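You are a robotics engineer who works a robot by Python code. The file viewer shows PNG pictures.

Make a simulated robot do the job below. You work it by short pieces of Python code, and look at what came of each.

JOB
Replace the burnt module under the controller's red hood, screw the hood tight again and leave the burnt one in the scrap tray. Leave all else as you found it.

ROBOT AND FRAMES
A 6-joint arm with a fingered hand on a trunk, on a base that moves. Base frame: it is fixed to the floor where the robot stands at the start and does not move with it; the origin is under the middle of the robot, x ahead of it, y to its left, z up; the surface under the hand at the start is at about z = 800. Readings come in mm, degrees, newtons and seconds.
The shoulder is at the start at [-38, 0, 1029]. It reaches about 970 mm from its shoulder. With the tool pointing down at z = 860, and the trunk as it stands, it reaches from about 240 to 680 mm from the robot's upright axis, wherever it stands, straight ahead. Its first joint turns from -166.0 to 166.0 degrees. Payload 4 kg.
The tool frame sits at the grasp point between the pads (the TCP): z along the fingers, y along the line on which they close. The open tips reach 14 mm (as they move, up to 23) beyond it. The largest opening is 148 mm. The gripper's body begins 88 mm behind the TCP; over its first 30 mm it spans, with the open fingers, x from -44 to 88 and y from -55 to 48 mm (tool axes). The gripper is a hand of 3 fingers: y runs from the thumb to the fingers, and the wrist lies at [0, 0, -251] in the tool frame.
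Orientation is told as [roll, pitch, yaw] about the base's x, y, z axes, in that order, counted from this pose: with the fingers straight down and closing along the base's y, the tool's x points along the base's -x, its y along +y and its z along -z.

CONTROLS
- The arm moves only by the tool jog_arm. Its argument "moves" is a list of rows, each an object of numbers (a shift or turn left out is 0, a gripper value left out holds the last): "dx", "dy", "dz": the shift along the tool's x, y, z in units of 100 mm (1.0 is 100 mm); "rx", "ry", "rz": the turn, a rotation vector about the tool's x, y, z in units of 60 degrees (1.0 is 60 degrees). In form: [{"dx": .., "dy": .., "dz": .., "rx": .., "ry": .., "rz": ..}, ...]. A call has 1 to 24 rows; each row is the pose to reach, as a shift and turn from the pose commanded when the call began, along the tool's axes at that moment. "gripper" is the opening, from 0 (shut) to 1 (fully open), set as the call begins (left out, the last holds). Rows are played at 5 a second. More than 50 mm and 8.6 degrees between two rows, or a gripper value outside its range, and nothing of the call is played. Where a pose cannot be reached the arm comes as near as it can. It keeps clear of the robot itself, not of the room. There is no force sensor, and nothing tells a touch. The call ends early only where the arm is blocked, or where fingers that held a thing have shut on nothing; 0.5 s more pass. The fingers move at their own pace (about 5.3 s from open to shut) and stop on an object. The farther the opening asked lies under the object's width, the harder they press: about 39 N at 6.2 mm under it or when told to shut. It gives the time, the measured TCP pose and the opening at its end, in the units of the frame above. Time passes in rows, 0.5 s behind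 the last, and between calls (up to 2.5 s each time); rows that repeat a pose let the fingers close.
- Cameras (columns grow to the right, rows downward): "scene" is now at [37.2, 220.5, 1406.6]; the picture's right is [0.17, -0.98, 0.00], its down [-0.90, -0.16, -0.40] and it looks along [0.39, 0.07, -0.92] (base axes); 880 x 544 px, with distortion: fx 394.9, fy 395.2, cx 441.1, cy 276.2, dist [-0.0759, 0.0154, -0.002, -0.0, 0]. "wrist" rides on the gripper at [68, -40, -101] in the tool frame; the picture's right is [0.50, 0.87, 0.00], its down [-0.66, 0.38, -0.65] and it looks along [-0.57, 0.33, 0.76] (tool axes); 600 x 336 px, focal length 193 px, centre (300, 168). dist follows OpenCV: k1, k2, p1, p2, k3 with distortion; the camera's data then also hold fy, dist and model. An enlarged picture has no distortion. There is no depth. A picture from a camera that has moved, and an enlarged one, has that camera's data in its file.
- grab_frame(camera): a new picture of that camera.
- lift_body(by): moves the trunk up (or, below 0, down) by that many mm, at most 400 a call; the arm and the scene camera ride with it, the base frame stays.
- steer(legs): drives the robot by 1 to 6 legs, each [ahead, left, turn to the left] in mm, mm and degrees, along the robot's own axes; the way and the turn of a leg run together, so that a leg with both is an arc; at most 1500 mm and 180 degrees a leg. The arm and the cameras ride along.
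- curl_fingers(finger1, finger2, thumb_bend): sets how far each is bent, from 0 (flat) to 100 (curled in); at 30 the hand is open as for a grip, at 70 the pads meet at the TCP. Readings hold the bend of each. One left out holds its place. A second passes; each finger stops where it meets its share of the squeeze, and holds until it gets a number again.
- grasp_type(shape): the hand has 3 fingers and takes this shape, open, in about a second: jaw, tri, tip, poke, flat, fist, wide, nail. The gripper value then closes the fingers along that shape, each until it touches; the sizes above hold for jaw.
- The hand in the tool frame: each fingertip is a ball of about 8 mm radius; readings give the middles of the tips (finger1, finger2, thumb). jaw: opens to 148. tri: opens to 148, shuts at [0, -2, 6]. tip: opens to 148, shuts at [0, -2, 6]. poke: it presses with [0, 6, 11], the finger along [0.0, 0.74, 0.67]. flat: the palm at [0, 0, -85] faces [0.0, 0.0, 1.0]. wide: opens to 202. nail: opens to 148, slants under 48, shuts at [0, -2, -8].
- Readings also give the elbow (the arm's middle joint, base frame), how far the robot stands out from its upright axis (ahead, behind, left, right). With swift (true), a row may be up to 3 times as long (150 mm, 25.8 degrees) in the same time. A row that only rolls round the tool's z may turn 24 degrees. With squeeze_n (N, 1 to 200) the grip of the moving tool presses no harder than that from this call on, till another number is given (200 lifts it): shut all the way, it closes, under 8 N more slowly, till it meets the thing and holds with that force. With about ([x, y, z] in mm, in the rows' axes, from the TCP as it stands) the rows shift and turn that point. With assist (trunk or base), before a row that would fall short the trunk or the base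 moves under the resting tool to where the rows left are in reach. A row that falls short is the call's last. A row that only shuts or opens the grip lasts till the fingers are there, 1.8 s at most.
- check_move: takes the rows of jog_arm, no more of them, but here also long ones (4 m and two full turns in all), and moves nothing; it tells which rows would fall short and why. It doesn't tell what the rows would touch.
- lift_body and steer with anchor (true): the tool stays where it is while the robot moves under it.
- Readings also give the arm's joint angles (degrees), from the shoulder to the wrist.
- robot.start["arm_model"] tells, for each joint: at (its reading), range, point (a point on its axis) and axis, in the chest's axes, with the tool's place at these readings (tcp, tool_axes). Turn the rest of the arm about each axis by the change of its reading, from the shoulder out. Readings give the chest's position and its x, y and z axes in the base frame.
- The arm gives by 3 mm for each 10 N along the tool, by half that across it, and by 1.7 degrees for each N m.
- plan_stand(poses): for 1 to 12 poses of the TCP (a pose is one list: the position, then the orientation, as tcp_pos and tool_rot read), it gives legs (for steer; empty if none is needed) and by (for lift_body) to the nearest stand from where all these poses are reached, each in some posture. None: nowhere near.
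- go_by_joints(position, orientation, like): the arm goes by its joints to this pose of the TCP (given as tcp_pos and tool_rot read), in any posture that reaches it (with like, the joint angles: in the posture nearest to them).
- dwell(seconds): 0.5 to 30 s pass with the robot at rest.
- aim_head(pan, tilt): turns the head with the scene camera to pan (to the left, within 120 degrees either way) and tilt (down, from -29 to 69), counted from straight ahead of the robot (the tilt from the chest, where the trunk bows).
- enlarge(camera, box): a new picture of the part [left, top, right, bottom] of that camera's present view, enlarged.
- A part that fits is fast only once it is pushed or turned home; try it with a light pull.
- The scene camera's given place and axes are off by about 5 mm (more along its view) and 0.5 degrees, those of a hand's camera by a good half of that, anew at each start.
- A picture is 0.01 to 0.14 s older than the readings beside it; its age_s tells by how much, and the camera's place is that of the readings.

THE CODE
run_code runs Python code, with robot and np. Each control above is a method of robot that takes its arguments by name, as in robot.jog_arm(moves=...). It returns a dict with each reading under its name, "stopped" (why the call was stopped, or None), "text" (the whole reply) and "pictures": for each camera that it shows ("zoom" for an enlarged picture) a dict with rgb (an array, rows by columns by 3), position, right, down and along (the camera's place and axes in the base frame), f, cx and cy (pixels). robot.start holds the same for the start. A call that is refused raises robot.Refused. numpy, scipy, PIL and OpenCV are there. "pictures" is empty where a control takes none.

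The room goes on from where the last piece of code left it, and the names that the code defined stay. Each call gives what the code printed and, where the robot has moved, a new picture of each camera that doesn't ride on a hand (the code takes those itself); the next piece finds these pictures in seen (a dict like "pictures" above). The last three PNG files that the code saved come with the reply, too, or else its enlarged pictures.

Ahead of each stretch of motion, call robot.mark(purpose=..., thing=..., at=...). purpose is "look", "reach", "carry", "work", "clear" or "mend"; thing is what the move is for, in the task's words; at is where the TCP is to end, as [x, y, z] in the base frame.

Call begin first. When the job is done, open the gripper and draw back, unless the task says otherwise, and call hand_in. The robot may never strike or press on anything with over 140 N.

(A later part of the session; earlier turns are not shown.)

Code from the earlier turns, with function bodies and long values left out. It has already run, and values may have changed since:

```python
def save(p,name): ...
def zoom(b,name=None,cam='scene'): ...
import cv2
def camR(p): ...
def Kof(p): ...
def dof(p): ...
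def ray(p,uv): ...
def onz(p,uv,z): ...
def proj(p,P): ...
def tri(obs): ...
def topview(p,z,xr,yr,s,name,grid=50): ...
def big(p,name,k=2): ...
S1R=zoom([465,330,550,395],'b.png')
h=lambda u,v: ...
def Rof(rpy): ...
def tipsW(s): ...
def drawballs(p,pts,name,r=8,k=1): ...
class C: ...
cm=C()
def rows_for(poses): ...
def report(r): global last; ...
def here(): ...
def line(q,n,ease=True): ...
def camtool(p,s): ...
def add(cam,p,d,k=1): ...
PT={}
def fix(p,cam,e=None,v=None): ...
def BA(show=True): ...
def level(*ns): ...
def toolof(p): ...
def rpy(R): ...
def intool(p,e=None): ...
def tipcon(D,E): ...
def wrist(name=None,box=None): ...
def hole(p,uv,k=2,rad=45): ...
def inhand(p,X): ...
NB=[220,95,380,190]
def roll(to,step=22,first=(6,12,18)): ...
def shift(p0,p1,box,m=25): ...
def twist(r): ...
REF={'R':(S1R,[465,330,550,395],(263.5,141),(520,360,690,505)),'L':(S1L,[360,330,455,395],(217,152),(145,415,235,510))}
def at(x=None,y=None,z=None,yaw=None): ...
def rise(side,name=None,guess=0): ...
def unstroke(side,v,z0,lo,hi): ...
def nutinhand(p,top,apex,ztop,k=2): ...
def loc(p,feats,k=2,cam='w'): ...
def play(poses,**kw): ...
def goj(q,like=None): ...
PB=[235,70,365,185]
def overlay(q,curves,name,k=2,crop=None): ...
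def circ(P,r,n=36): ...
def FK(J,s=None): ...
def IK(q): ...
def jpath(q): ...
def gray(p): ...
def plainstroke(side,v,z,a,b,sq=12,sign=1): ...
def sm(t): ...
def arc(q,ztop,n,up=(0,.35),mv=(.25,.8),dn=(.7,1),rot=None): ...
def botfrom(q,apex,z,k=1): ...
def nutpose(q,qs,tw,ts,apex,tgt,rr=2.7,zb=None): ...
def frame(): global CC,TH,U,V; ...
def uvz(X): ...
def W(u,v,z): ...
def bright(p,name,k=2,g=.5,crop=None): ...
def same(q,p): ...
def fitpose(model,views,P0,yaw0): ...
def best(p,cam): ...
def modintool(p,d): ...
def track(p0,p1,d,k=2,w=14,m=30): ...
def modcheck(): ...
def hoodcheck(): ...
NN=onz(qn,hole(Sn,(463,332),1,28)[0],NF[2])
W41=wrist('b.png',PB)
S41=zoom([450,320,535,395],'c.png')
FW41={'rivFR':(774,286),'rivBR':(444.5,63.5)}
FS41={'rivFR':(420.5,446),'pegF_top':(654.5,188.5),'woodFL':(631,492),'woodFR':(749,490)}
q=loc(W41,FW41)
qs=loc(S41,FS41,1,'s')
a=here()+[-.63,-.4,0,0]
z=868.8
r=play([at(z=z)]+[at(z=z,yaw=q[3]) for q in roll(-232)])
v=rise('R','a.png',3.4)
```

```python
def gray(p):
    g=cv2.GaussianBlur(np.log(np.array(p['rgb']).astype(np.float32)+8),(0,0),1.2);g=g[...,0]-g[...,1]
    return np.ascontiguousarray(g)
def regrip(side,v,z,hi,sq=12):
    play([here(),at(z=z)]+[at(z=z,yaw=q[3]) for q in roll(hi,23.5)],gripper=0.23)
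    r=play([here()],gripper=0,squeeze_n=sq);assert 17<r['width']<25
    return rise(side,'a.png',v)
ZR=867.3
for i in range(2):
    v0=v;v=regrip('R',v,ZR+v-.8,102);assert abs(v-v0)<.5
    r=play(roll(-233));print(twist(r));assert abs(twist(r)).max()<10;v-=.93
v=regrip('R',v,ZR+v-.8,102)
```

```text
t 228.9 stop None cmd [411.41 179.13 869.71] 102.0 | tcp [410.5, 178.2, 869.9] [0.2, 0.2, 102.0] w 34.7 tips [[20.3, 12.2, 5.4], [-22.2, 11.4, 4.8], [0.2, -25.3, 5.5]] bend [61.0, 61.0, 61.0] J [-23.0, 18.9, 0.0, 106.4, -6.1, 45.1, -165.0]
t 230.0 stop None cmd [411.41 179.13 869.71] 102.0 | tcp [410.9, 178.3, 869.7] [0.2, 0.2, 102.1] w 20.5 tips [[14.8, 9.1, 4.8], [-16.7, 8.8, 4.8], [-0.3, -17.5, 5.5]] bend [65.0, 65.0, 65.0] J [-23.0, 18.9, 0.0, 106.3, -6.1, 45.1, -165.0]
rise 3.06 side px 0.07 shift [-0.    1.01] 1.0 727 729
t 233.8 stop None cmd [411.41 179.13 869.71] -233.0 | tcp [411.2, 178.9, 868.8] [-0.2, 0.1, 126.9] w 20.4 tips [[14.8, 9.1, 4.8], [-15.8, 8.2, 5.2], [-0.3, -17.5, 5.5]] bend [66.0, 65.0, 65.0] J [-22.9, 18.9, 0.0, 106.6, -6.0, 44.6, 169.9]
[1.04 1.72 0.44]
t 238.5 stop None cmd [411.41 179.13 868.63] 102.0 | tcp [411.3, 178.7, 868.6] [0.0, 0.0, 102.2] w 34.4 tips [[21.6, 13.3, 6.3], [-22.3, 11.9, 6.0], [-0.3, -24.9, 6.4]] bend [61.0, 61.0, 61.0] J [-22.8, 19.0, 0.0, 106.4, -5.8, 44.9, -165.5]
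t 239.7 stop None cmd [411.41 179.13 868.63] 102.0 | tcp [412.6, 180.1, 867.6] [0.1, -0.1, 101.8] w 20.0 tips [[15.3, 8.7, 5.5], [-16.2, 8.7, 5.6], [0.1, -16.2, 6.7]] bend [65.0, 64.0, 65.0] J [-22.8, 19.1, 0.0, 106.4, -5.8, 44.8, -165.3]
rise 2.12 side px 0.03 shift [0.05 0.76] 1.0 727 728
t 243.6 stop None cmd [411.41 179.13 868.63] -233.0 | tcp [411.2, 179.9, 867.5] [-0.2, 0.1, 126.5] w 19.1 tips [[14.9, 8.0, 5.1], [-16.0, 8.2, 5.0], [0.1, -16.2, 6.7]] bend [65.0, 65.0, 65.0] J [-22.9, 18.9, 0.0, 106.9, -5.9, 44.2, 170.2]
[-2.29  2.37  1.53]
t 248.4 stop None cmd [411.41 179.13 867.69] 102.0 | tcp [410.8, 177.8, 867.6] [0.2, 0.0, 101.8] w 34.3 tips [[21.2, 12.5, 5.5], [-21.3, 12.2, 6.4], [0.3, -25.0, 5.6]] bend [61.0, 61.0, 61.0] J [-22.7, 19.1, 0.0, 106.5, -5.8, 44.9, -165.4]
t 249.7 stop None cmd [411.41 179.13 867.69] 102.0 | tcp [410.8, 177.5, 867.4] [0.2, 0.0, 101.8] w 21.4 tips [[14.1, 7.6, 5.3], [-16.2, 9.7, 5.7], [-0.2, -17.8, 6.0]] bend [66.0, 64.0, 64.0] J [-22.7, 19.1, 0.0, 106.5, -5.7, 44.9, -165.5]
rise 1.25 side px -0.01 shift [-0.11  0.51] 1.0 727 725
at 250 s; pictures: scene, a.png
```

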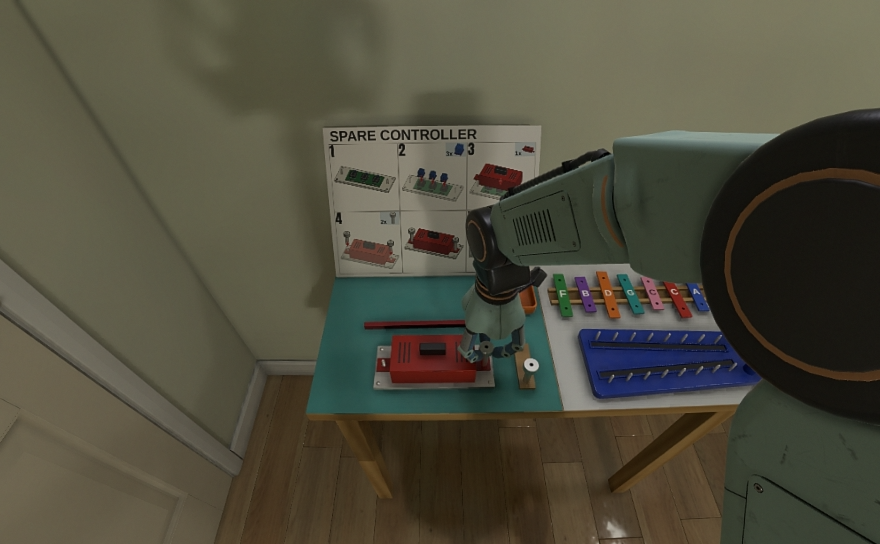

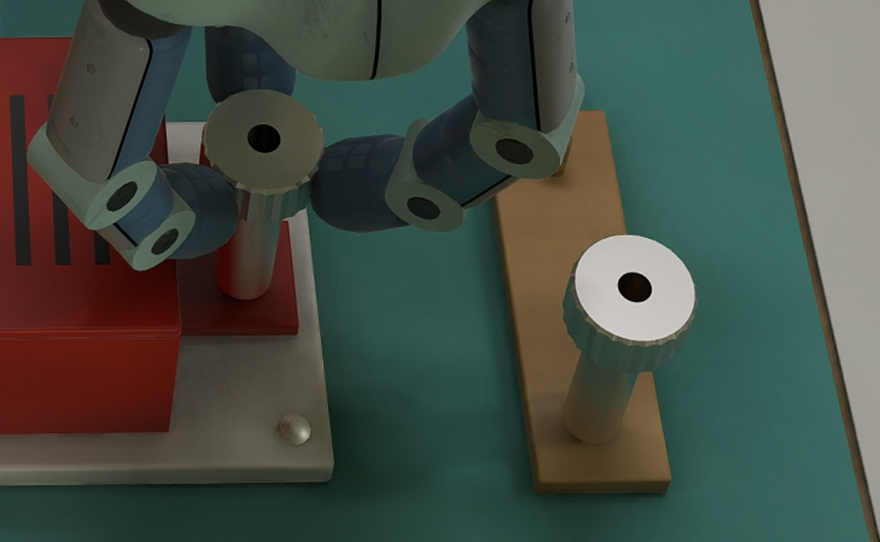

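```python
r=play(roll(-233));print(twist(r));assert abs(twist(r)).max()<10
v=regrip('R',.3,867.2,102,14)
KZ=[270,125,330,172]
K0=wrist(None,KZ)
r=play(roll(-18));print(twist(r));v=rise('R','a.png',0)
K1=wrist(None,KZ);bright({'rgb':np.hstack([np.array(k['rgb'])[:,130:470] for k in (K0,K1)])},'b.png',2,.7)
```

```text
t 254.0 stop None cmd [411.41 179.13 867.69] -233.0 | tcp [412.5, 179.1, 867.2] [-0.2, 0.0, 127.2] w 20.8 tips [[13.9, 8.7, 5.1], [-16.2, 9.7, 5.7], [0.1, -16.9, 4.3]] bend [65.0, 64.0, 64.0] J [-22.7, 19.1, 0.0, 106.6, -5.7, 44.4, 169.3]
[-0.74 -0.75  2.74]
t 259.6 stop None cmd [411.41 179.13 867.2 ] 102.0 | tcp [412.0, 179.3, 867.5] [0.2, -0.1, 102.0] w 32.7 tips [[21.0, 13.1, 6.1], [-21.4, 13.2, 5.5], [-0.7, -24.7, 6.2]] bend [61.0, 61.0, 61.0] J [-22.7, 19.2, 0.0, 106.4, -5.6, 44.8, -165.6]
t 261.1 stop None cmd [411.41 179.13 867.2 ] 102.0 | tcp [410.9, 179.4, 867.5] [0.2, -0.1, 101.9] w 19.3 tips [[15.0, 8.6, 5.6], [-15.0, 8.8, 5.5], [0.1, -17.7, 5.6]] bend [65.0, 65.0, 65.0] J [-22.7, 19.2, 0.0, 106.4, -5.6, 44.8, -165.6]
rise 0.33 side px 0.21 shift [0.26 0.39] 1.0 727 727
tool(cam) [413.47 179.14 867.28] [  0.23  -0.1  101.94] off [2.06 0.   0.08]
t 263.0 stop None cmd [411.41 179.13 867.2 ] -18.0 | tcp [410.8, 179.4, 867.5] [-0.1, 0.0, -18.2] w 18.7 tips [[15.7, 7.8, 6.1], [-15.4, 10.6, 5.1], [0.1, -17.7, 5.6]] bend [65.0, 65.0, 65.0] J [-22.8, 19.1, 0.0, 106.6, -5.9, 44.5, -45.1]
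[-4.08 -3.72 -0.11]
rise 0.02 side px 0.28 shift [1.06 0.51] 1.0 727 724
tool(cam) [413.22 179.04 866.86] [  0.01  -0.05 -18.28] off [ 1.81 -0.09 -0.34]
at 263 s; pictures: scene, a.png, b.png
```

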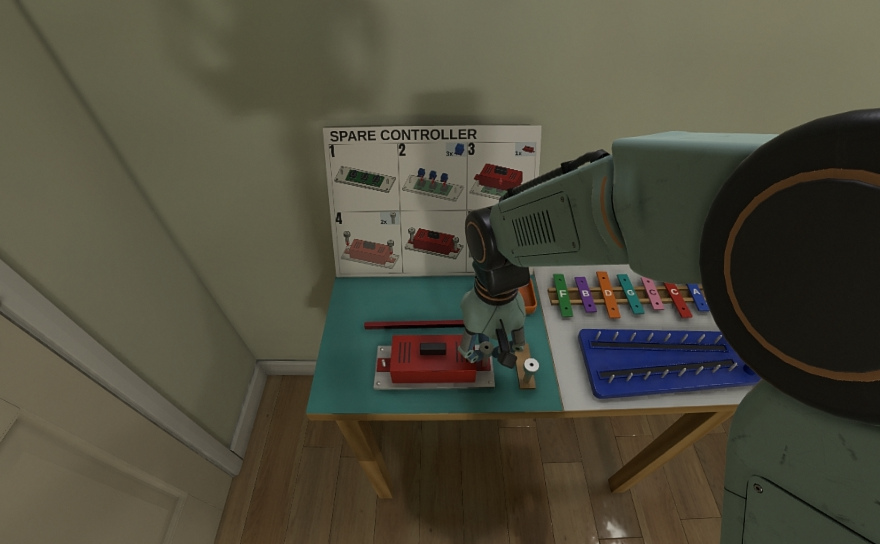

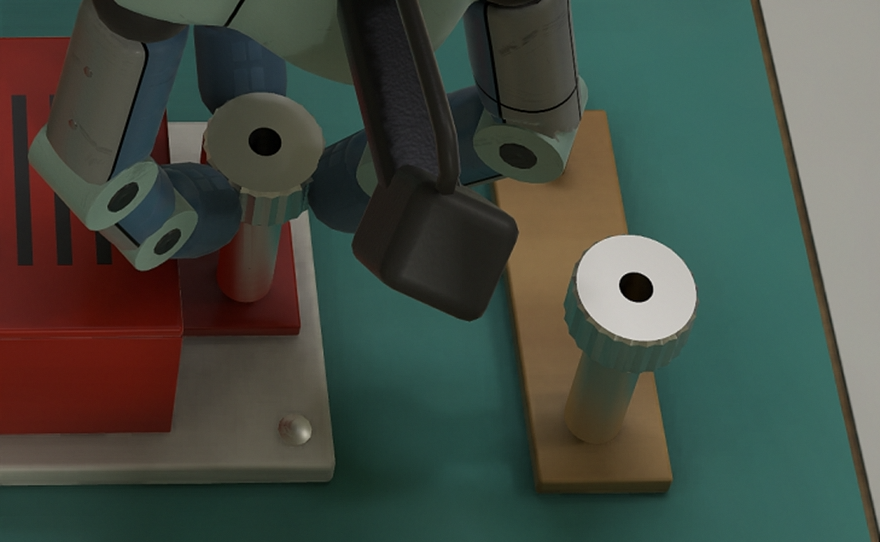

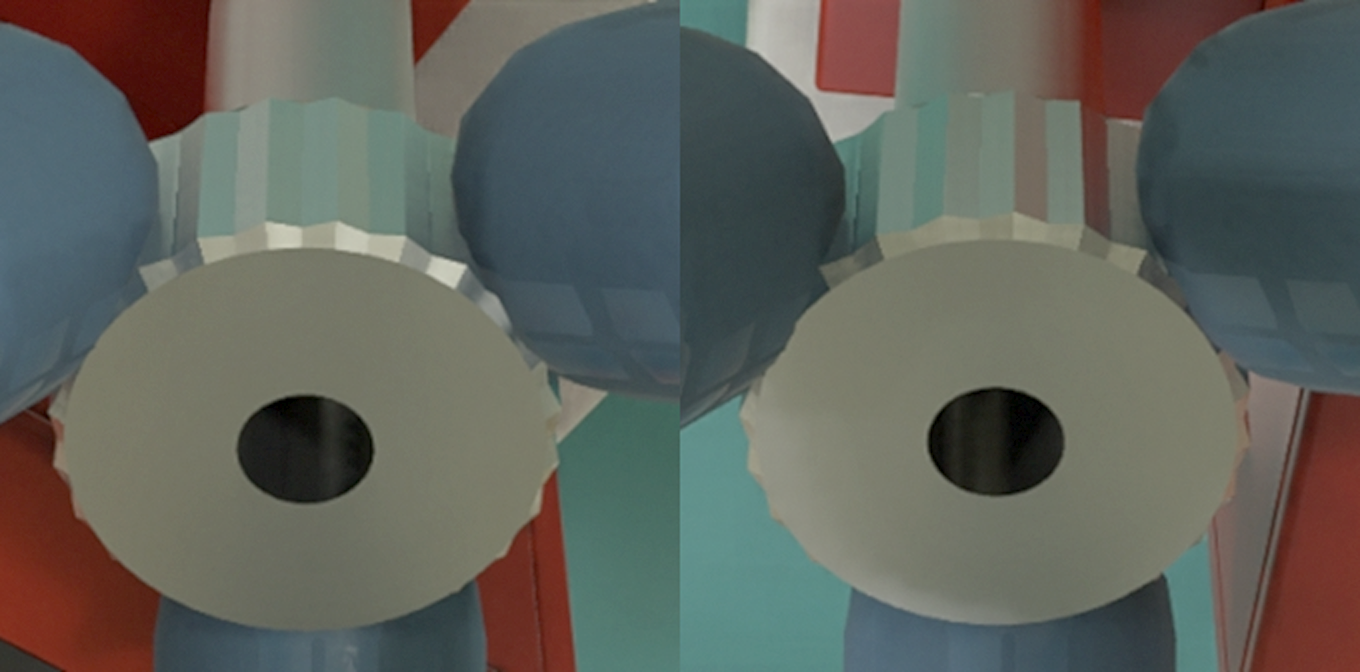

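```python
KS={'R':[474,338,500,362],'L':[368,338,394,362]}
def tstep(side,d=22.5,**kw):
    r=play([at(yaw=cm.yaw-d*s) for s in (.33,.67,1)],**kw);print('twist',twist(r),twist(r).mean().round(1),'yaw lag',round((r['tool_rot'][2]-cm.yaw+180)%360-180,1))
    return r,zoom(KZ,None,'wrist'),zoom(KS[side])
def strip(Ks,Ss):
    bright({'rgb':np.hstack([np.array(k['rgb'])[:,130:470] for k in Ks])},'b.png',1.3,.7);bright({'rgb':np.hstack([np.array(k['rgb'])[130:400,320:560] for k in Ss])},'c.png',1.8,.7)
Ks=[K1];Ss=[zoom(KS['R'])]
for i in range(2):
    r,k,s=tstep('R');Ks.append(k);Ss.append(s)
    if abs(twist(r).mean())>7:break
strip(Ks,Ss)
```

```text
t 264.6 stop None cmd [411.41 179.13 867.2 ] -40.5 | tcp [410.7, 179.4, 867.6] [0.1, 0.0, -40.2] w 19.0 tips [[15.7, 7.8, 6.1], [-15.4, 10.6, 5.1], [0.1, -17.7, 5.6]] bend [65.0, 65.0, 65.0] J [-22.8, 19.0, 0.0, 106.7, -5.9, 44.6, -23.0]
twist [-4.08 -3.72 -0.11] -2.6 yaw lag 0.3
t 265.6 stop None cmd [411.41 179.13 867.2 ] -63.0 | tcp [410.8, 179.2, 867.5] [-0.1, 0.0, -62.6] w 19.0 tips [[15.7, 7.8, 6.1], [-15.5, 8.3, 5.8], [0.1, -17.7, 5.6]] bend [65.0, 65.0, 65.0] J [-22.8, 19.1, 0.0, 106.6, -6.0, 44.6, -0.5]
twist [-1.89  0.48  0.  ] -0.5 yaw lag 0.4
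at 266 s; pictures: scene, b.png, c.png
```

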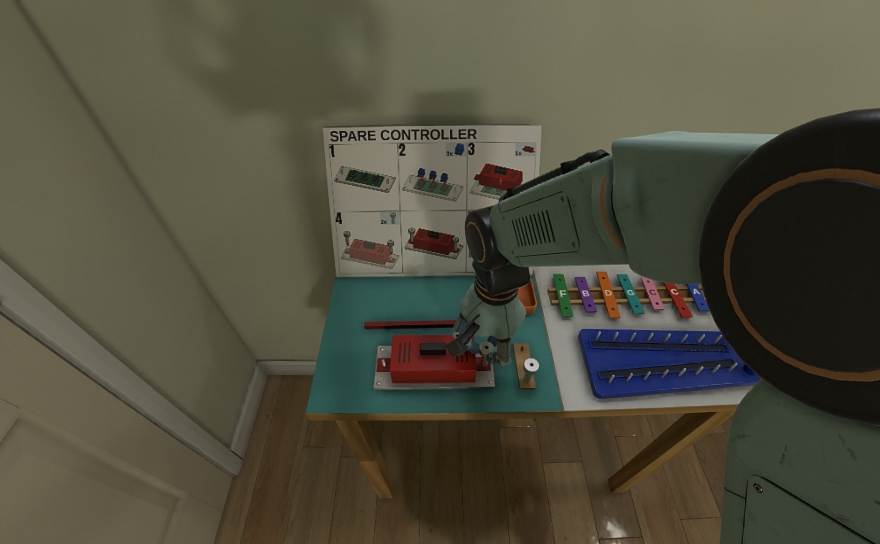

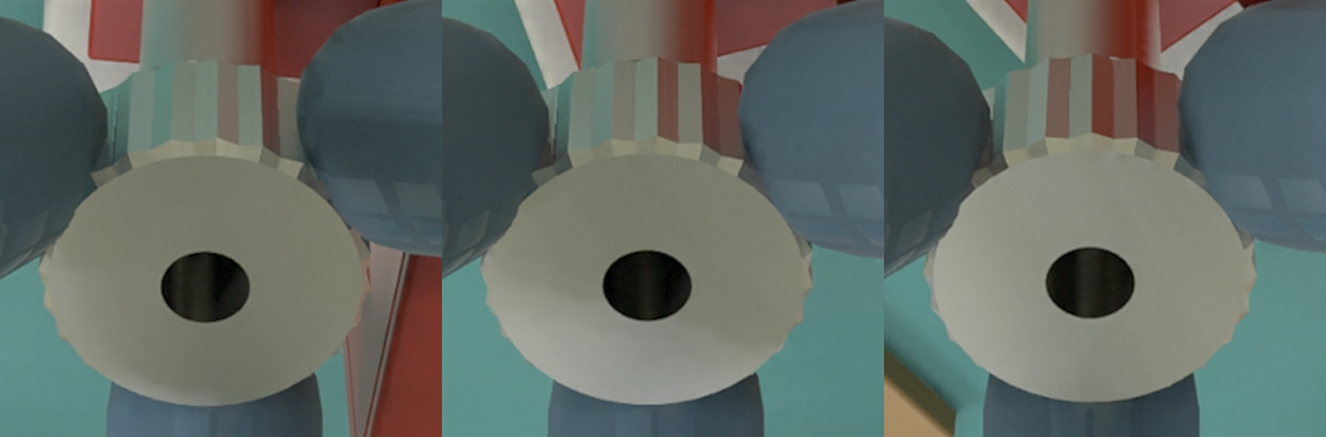

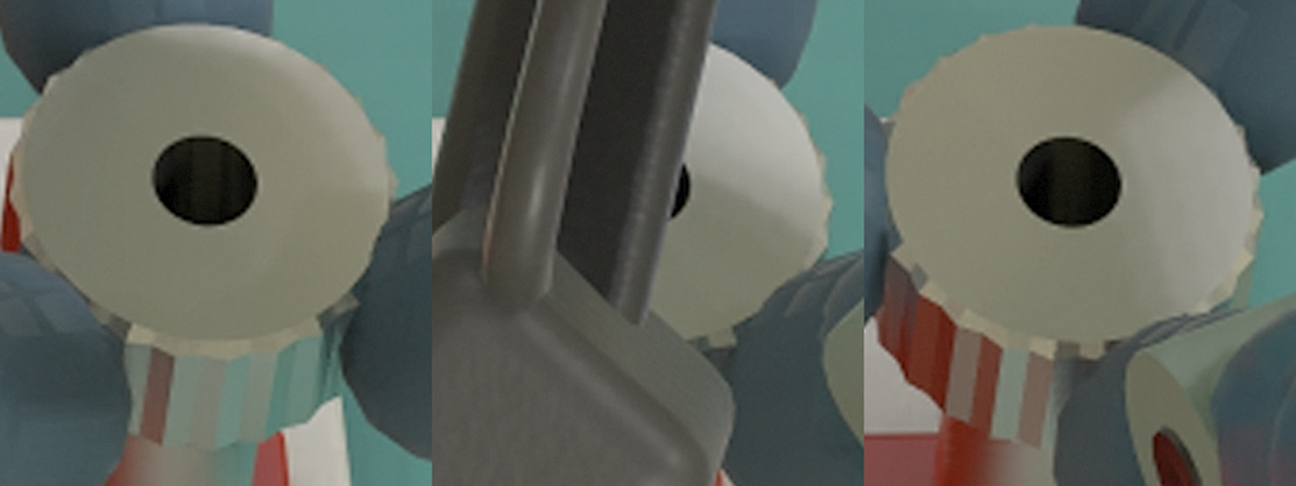

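```python
Ks=Ks[-1:];Ss=Ss[-1:]
for i in range(2):
    r,k,s=tstep('R');Ks.append(k);Ss.append(s)
    if abs(twist(r).mean())>7:break
strip(Ks,Ss)
```

```text
t 266.6 stop None cmd [411.41 179.13 867.2 ] -85.5 | tcp [410.7, 179.2, 867.5] [-0.1, 0.0, -85.4] w 19.2 tips [[16.0, 7.1, 6.4], [-14.2, 10.3, 5.8], [0.1, -17.7, 5.6]] bend [65.0, 65.0, 65.0] J [-22.9, 19.2, 0.0, 106.5, -6.0, 44.7, 22.2]
twist [-4.89 -5.04 -1.74] -3.9 yaw lag 0.1
t 267.6 stop None cmd [411.41 179.13 867.2 ] -108.0 | tcp [410.4, 179.0, 867.9] [0.0, -0.1, -107.7] w 19.2 tips [[16.3, 6.3, 6.5], [-14.2, 10.3, 5.8], [0.1, -17.7, 5.6]] bend [65.0, 65.0, 65.0] J [-22.9, 19.0, 0.0, 106.7, -6.0, 44.6, 44.5]
twist [-6.82 -5.54 -2.09] -4.8 yaw lag 0.3
at 268 s; pictures: scene, b.png, c.png
```

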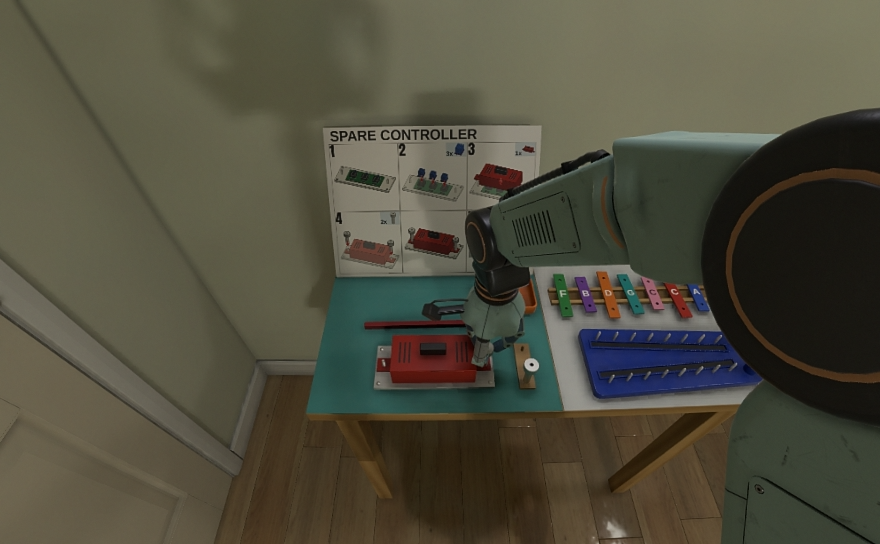

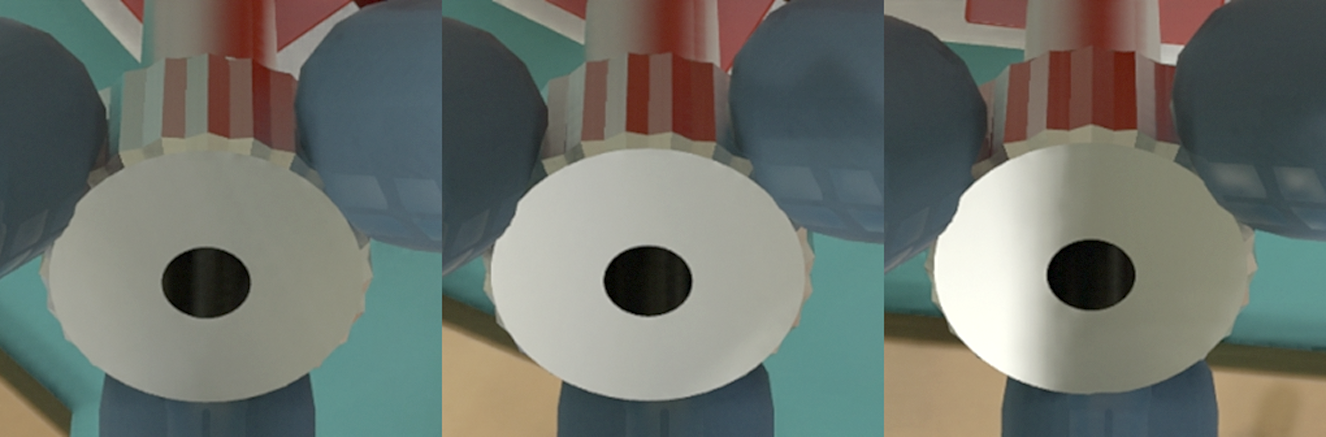

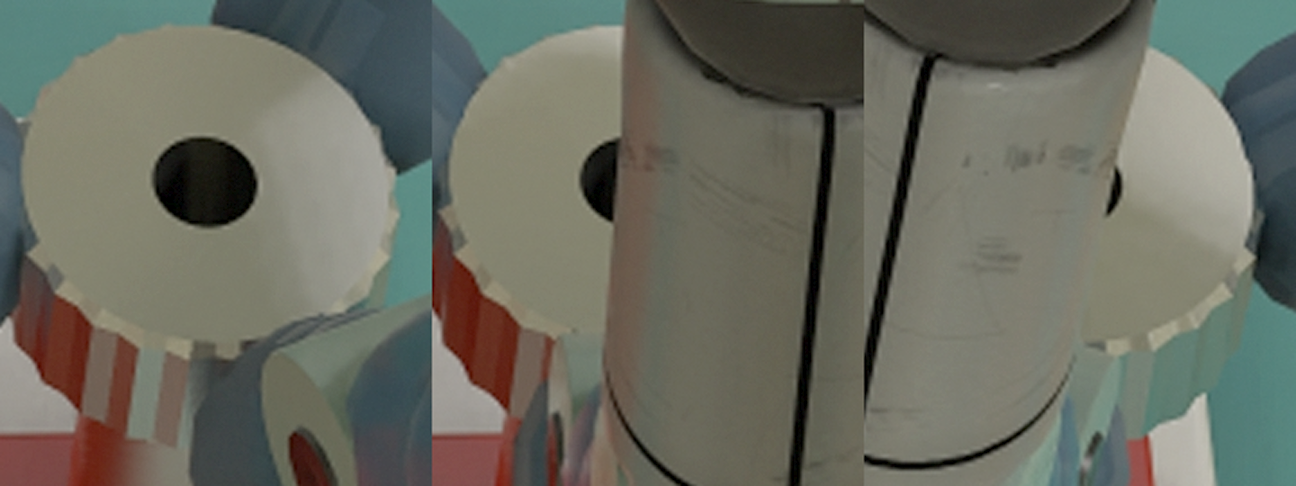

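```python
Sa=Ss[0];Ks=Ks[-1:]
for i in range(2):
    r,k,s=tstep('R',11,squeeze_n=21);Ks.append(k)
    if abs(twist(r).mean())>13:break
strip(Ks,[Sa,Ss[-1],s])
```

```text
t 268.7 stop None cmd [411.41 179.13 867.2 ] -119.0 | tcp [410.8, 180.1, 867.4] [0.0, 0.1, -118.5] w 19.3 tips [[14.8, 6.4, 5.0], [-14.0, 11.4, 5.4], [0.1, -17.7, 5.6]] bend [66.0, 65.0, 65.0] J [-22.9, 19.1, 0.0, 106.6, -5.9, 44.6, 55.2]
twist [-6.29 -8.48 -0.65] -5.1 yaw lag 0.5
t 269.8 stop None cmd [411.41 179.13 867.2 ] -130.0 | tcp [406.5, 179.1, 868.5] [-0.2, -0.2, -130.1] w 10.4 tips [[-8.7, 2.7, -7.3], [-8.9, -11.1, -2.8], [-0.2, -14.1, 5.5]] bend [79.0, 74.0, 67.0] J [-23.0, 18.9, 0.0, 106.9, -5.7, 44.8, 66.8]
twist [75.18 80.51 40.98] 65.6 yaw lag -0.1
at 270 s; pictures: scene, b.png, c.png
```

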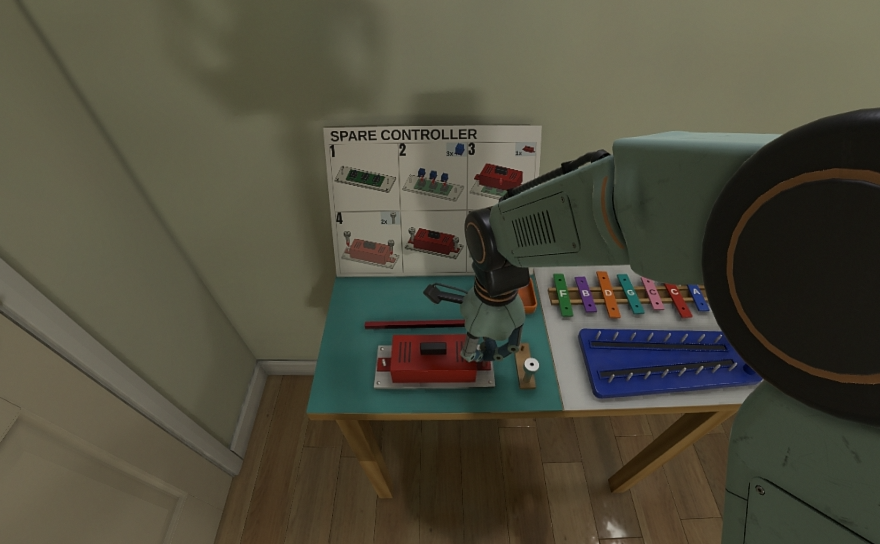

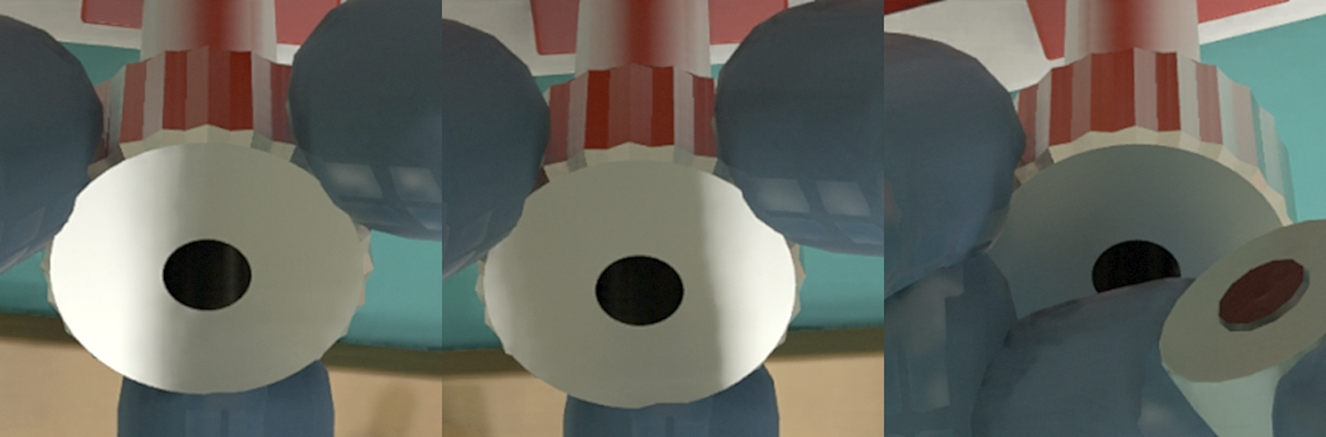

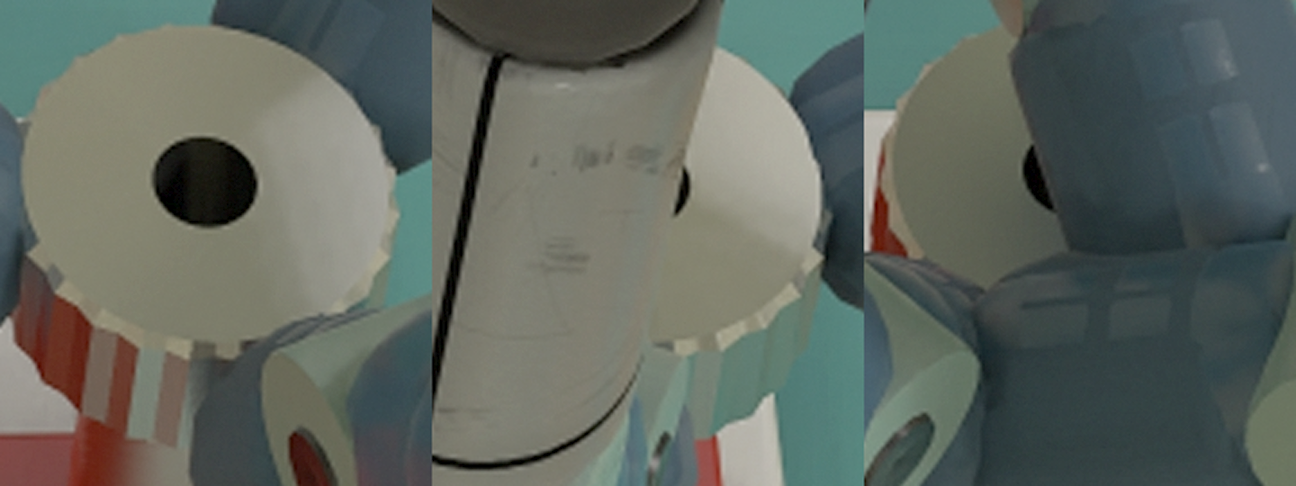

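```python
robot.mark(purpose='mend',thing='free the fingers from the right thumb nut',at=[412.3,179.8,868])
r=play([here()],gripper=0.27)
Sb=zoom(KS['R']);v=rise('R','a.png',0)
bright({'rgb':np.hstack([np.array(k['rgb'])[130:400,320:560] for k in (Sa,Sb)])},'c.png',2.8,.7)
Kb=wrist('b.png',KZ)
```

```text
t 271.7 stop None cmd [411.41 179.13 867.2 ] -130.0 | tcp [411.7, 177.0, 868.3] [0.0, 0.0, -129.9] w 40.4 tips [[24.7, 14.2, 6.1], [-25.0, 13.7, 5.9], [-0.2, -27.8, 5.7]] bend [59.0, 59.0, 59.0] J [-22.7, 19.0, 0.0, 106.6, -5.8, 44.7, 66.5]
rise -0.03 side px 0.61 shift [-0.47  0.42] 1.0 727 730
tool(cam) [412.19 177.73 867.58] [  -0.04   -0.09 -129.97] off [ 0.78 -1.41  0.38]
at 273 s; pictures: scene, a.png, c.png, b.png
```

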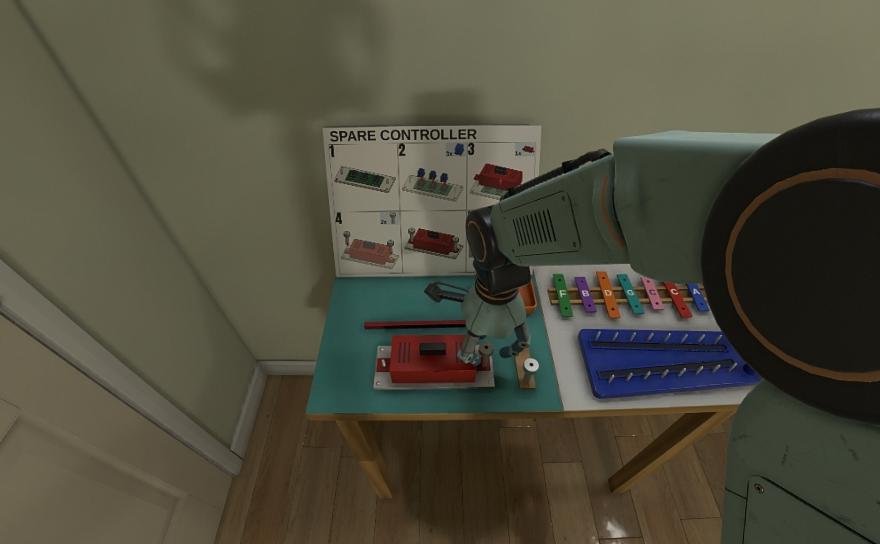

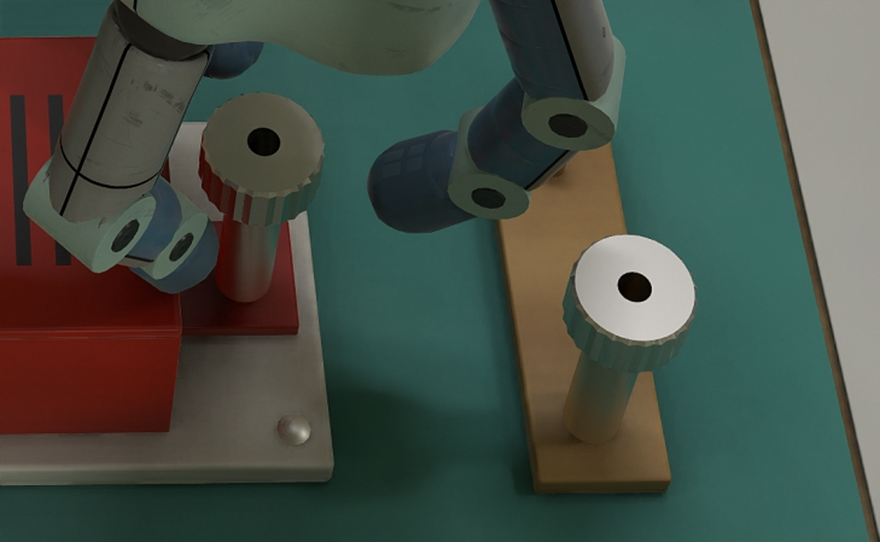

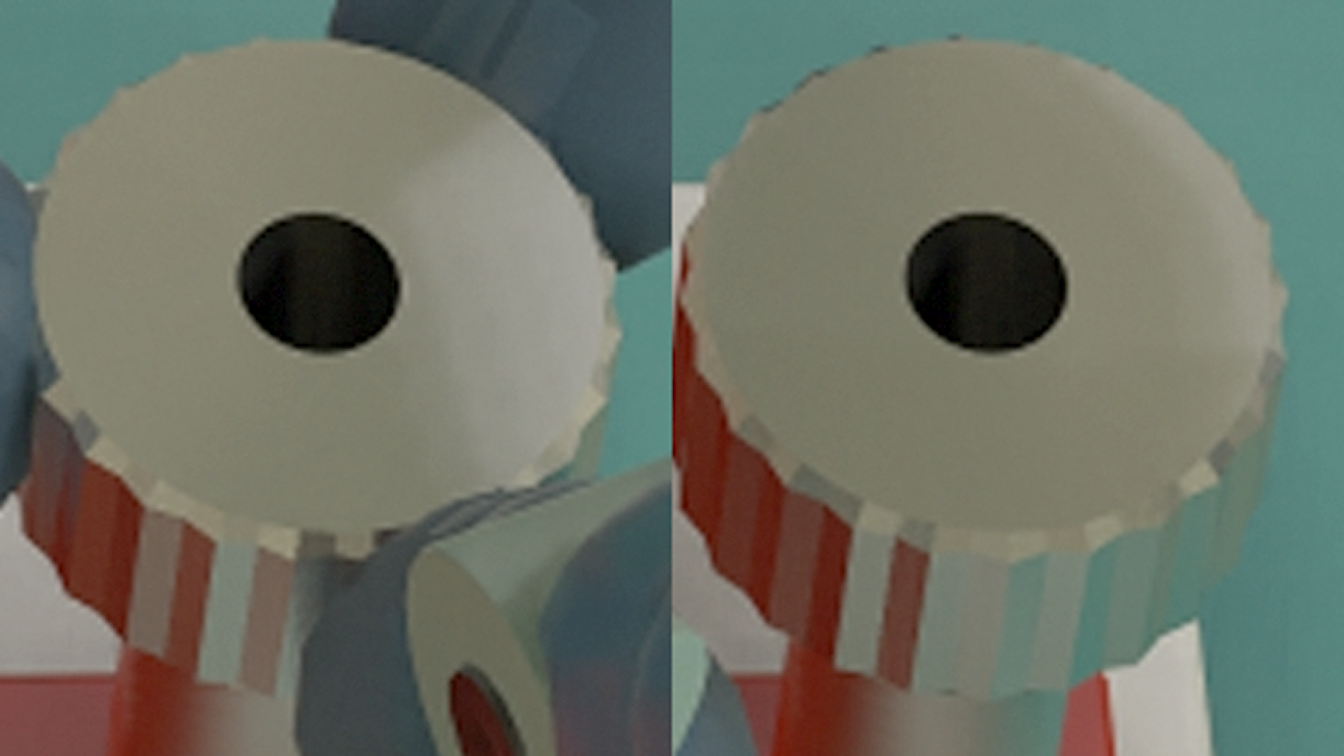

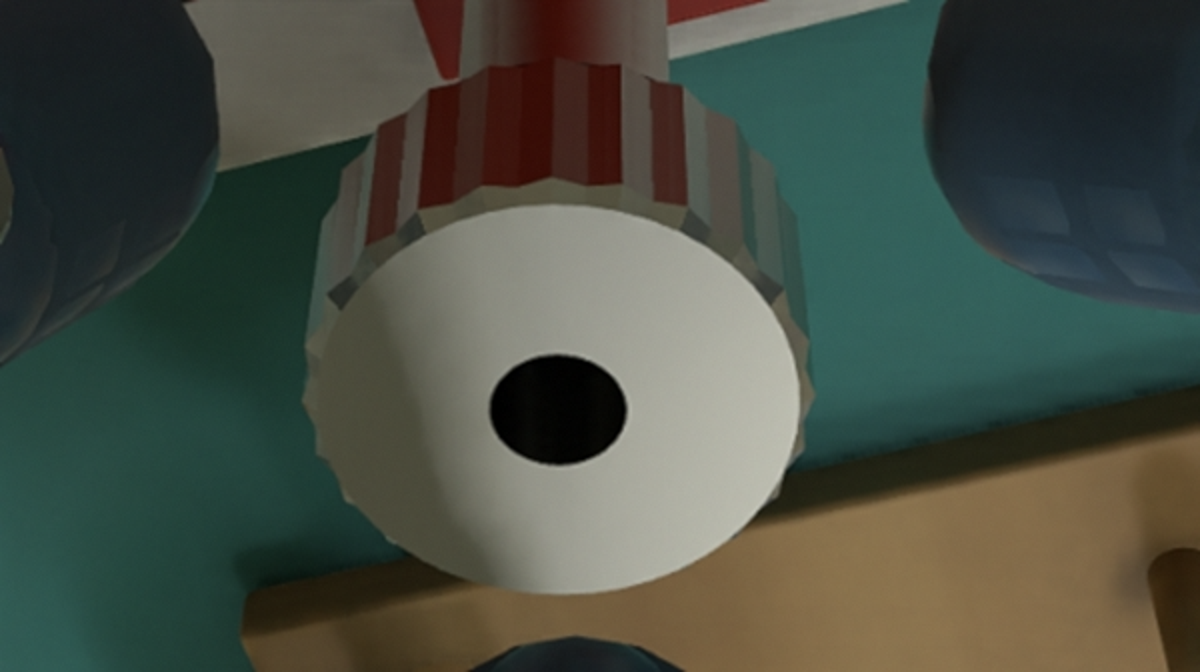

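```python
c,_=hole(Kb,(558,409),2,90);n=onz(intool(Kb),c,1.6);print(n)
d=Rof([0,0,cm.yaw])@(n-[-.4,-.2,1.6]);print(d)
robot.mark(purpose='work',thing='tighten right thumb nut',at=[412.3,179.8,867.3])
r=play([here()+[d[0]*.7,d[1]*.7,-.3,0]],gripper=0,squeeze_n=15);print(twist(r))
Ks=[zoom(KZ,None,'wrist')];Ss=[Sb,zoom(KS['R'])]
for i in range(2):
    r,k,s=tstep('R',10);Ks.append(k);Ss.append(s)
    if abs(twist(r).mean())>9:break
strip(Ks,Ss)
```

```text
[ 0.4  -0.89  1.6 ]
[-0.01  1.06  0.  ]
t 274.9 stop None cmd [411.4  179.88 866.9 ] -130.0 | tcp [412.1, 179.4, 866.6] [0.0, 0.0, -129.9] w 19.6 tips [[15.6, 9.3, 5.6], [-15.5, 9.5, 5.8], [0.0, -18.0, 6.1]] bend [65.0, 65.0, 64.0] J [-22.8, 19.1, 0.0, 106.5, -5.8, 44.6, 66.6]
[ 0.13 -0.73 -0.1 ]
t 275.9 stop None cmd [411.4  179.88 866.9 ] -140.0 | tcp [411.9, 179.1, 866.4] [-0.2, -0.1, -139.8] w 20.0 tips [[15.6, 7.3, 5.4], [-13.5, 9.3, 4.7], [0.0, -18.0, 6.1]] bend [65.0, 66.0, 64.0] J [-22.8, 19.2, 0.0, 106.5, -5.6, 44.7, 76.3]
twist [-2.47 -4.52 -2.29] -3.1 yaw lag 0.2
t 277.0 stop None cmd [411.4  179.88 866.9 ] -150.0 | tcp [412.0, 179.7, 866.7] [-0.4, -0.1, -149.5] w 19.8 tips [[15.3, 5.2, 4.6], [-14.1, 10.8, 5.9], [-0.5, -16.6, 6.4]] bend [66.0, 65.0, 64.0] J [-22.8, 19.3, 0.0, 106.2, -5.5, 44.8, 85.9]
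twist [-10.28  -7.5   -2.56] -6.8 yaw lag 0.5
at 277 s; pictures: scene, b.png, c.png
```

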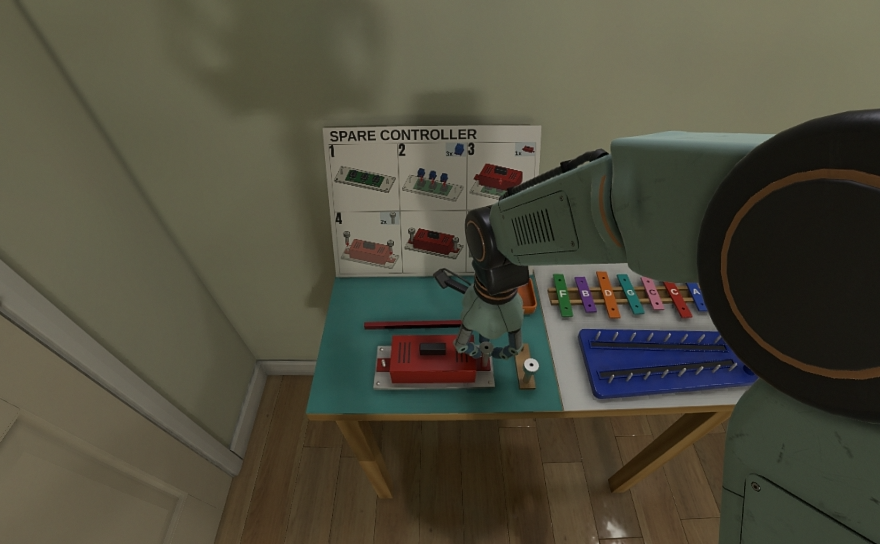

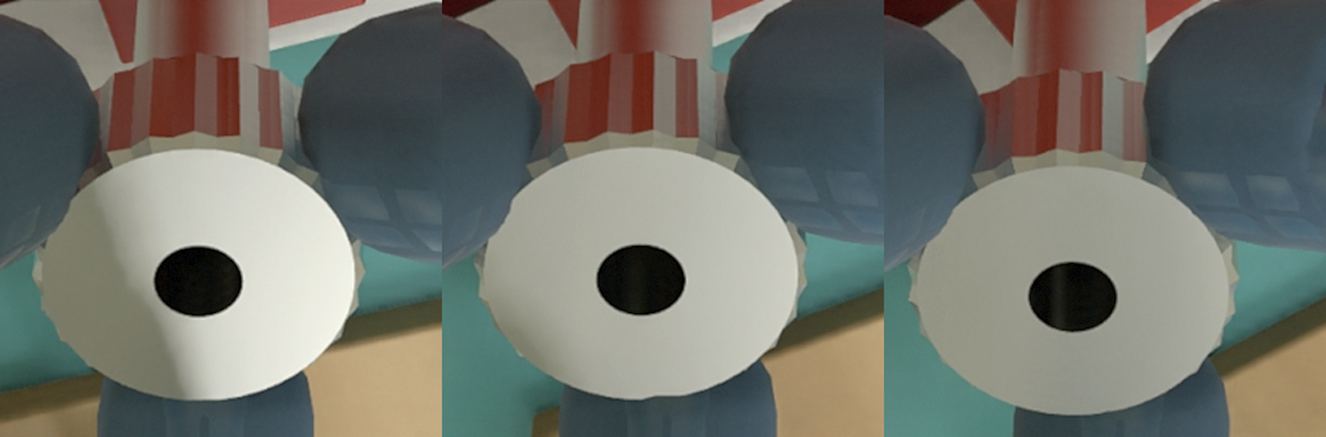

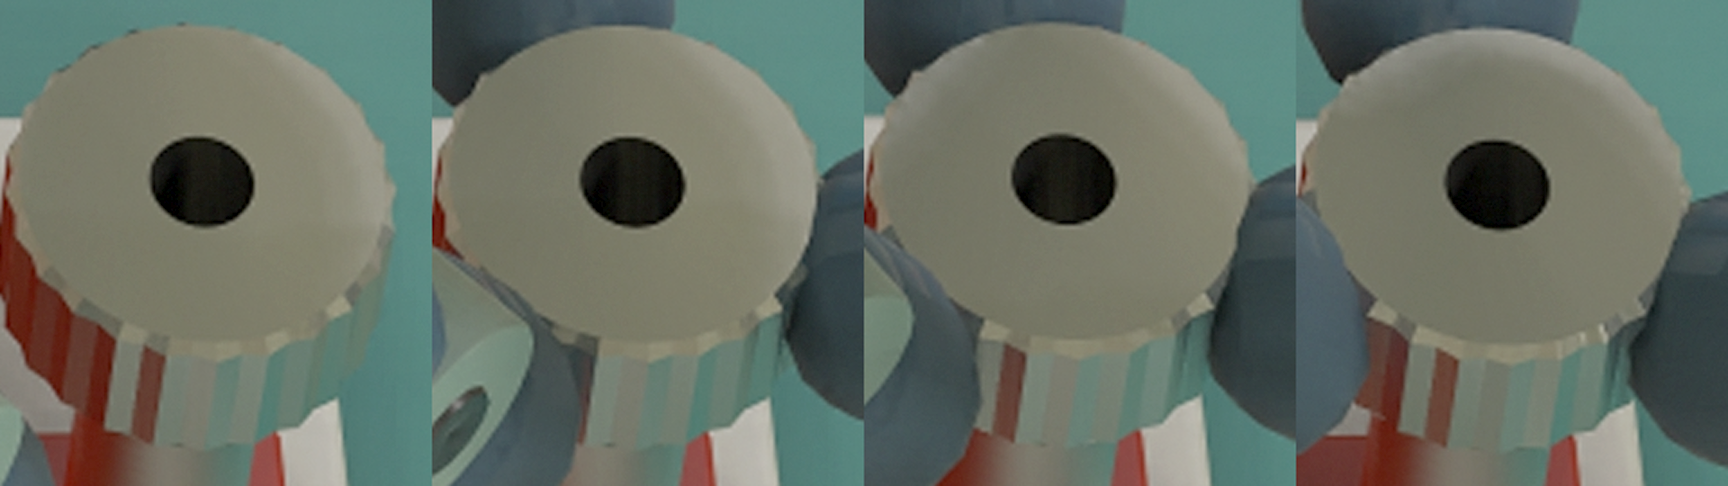

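```python
SR_tight=Ss[-1]
robot.mark(purpose='clear',thing='right thumb nut',at=[411.4,179.9,888])
r=play([here()]*3+[at(z=870),at(z=878),at(z=888)],gripper=0.27)
Sc=zoom(KS['R'])
g=NN-[1.3,.2,0]
robot.mark(purpose='reach',thing='left thumb nut on its peg',at=[float(g[0]),float(g[1]),861])
rows=arc([*g[:2],882,-30],893,17,up=(0,.25),mv=(0,.95),dn=(.6,1),rot=(0,1))
r=play(rows)
W42=wrist('b.png',PB);Sd=zoom(KS['R']);bright({'rgb':np.hstack([np.array(k['rgb'])[130:400,320:560] for k in (Sb,Sc,Sd)])},'c.png',1.8,.7)
```

```text
t 279.4 stop None cmd [411.4  179.88 888.  ] -150.0 | tcp [411.6, 179.9, 887.8] [-0.2, -0.1, -150.0] w 40.9 tips [[24.0, 14.2, 6.1], [-23.7, 13.4, 5.7], [-0.4, -28.5, 5.5]] bend [59.0, 59.0, 59.0] J [-23.0, 17.2, 0.0, 105.5, -5.3, 47.6, 86.2]
t 283.8 stop None cmd [387.41 105.59 882.  ] -30.0 | tcp [387.1, 104.5, 882.0] [0.2, -0.1, -29.7] w 40.9 tips [[24.0, 14.2, 6.1], [-23.7, 13.4, 5.7], [-0.4, -28.5, 5.5]] bend [59.0, 59.0, 59.0] J [-14.7, 11.6, 0.0, 115.5, -4.0, 42.3, -42.9]
tool(cam) [388.21 105.52 882.92] [  0.23  -0.22 -29.74] off [ 0.81 -0.07  0.92]
at 284 s; pictures: scene, b.png, c.png
```

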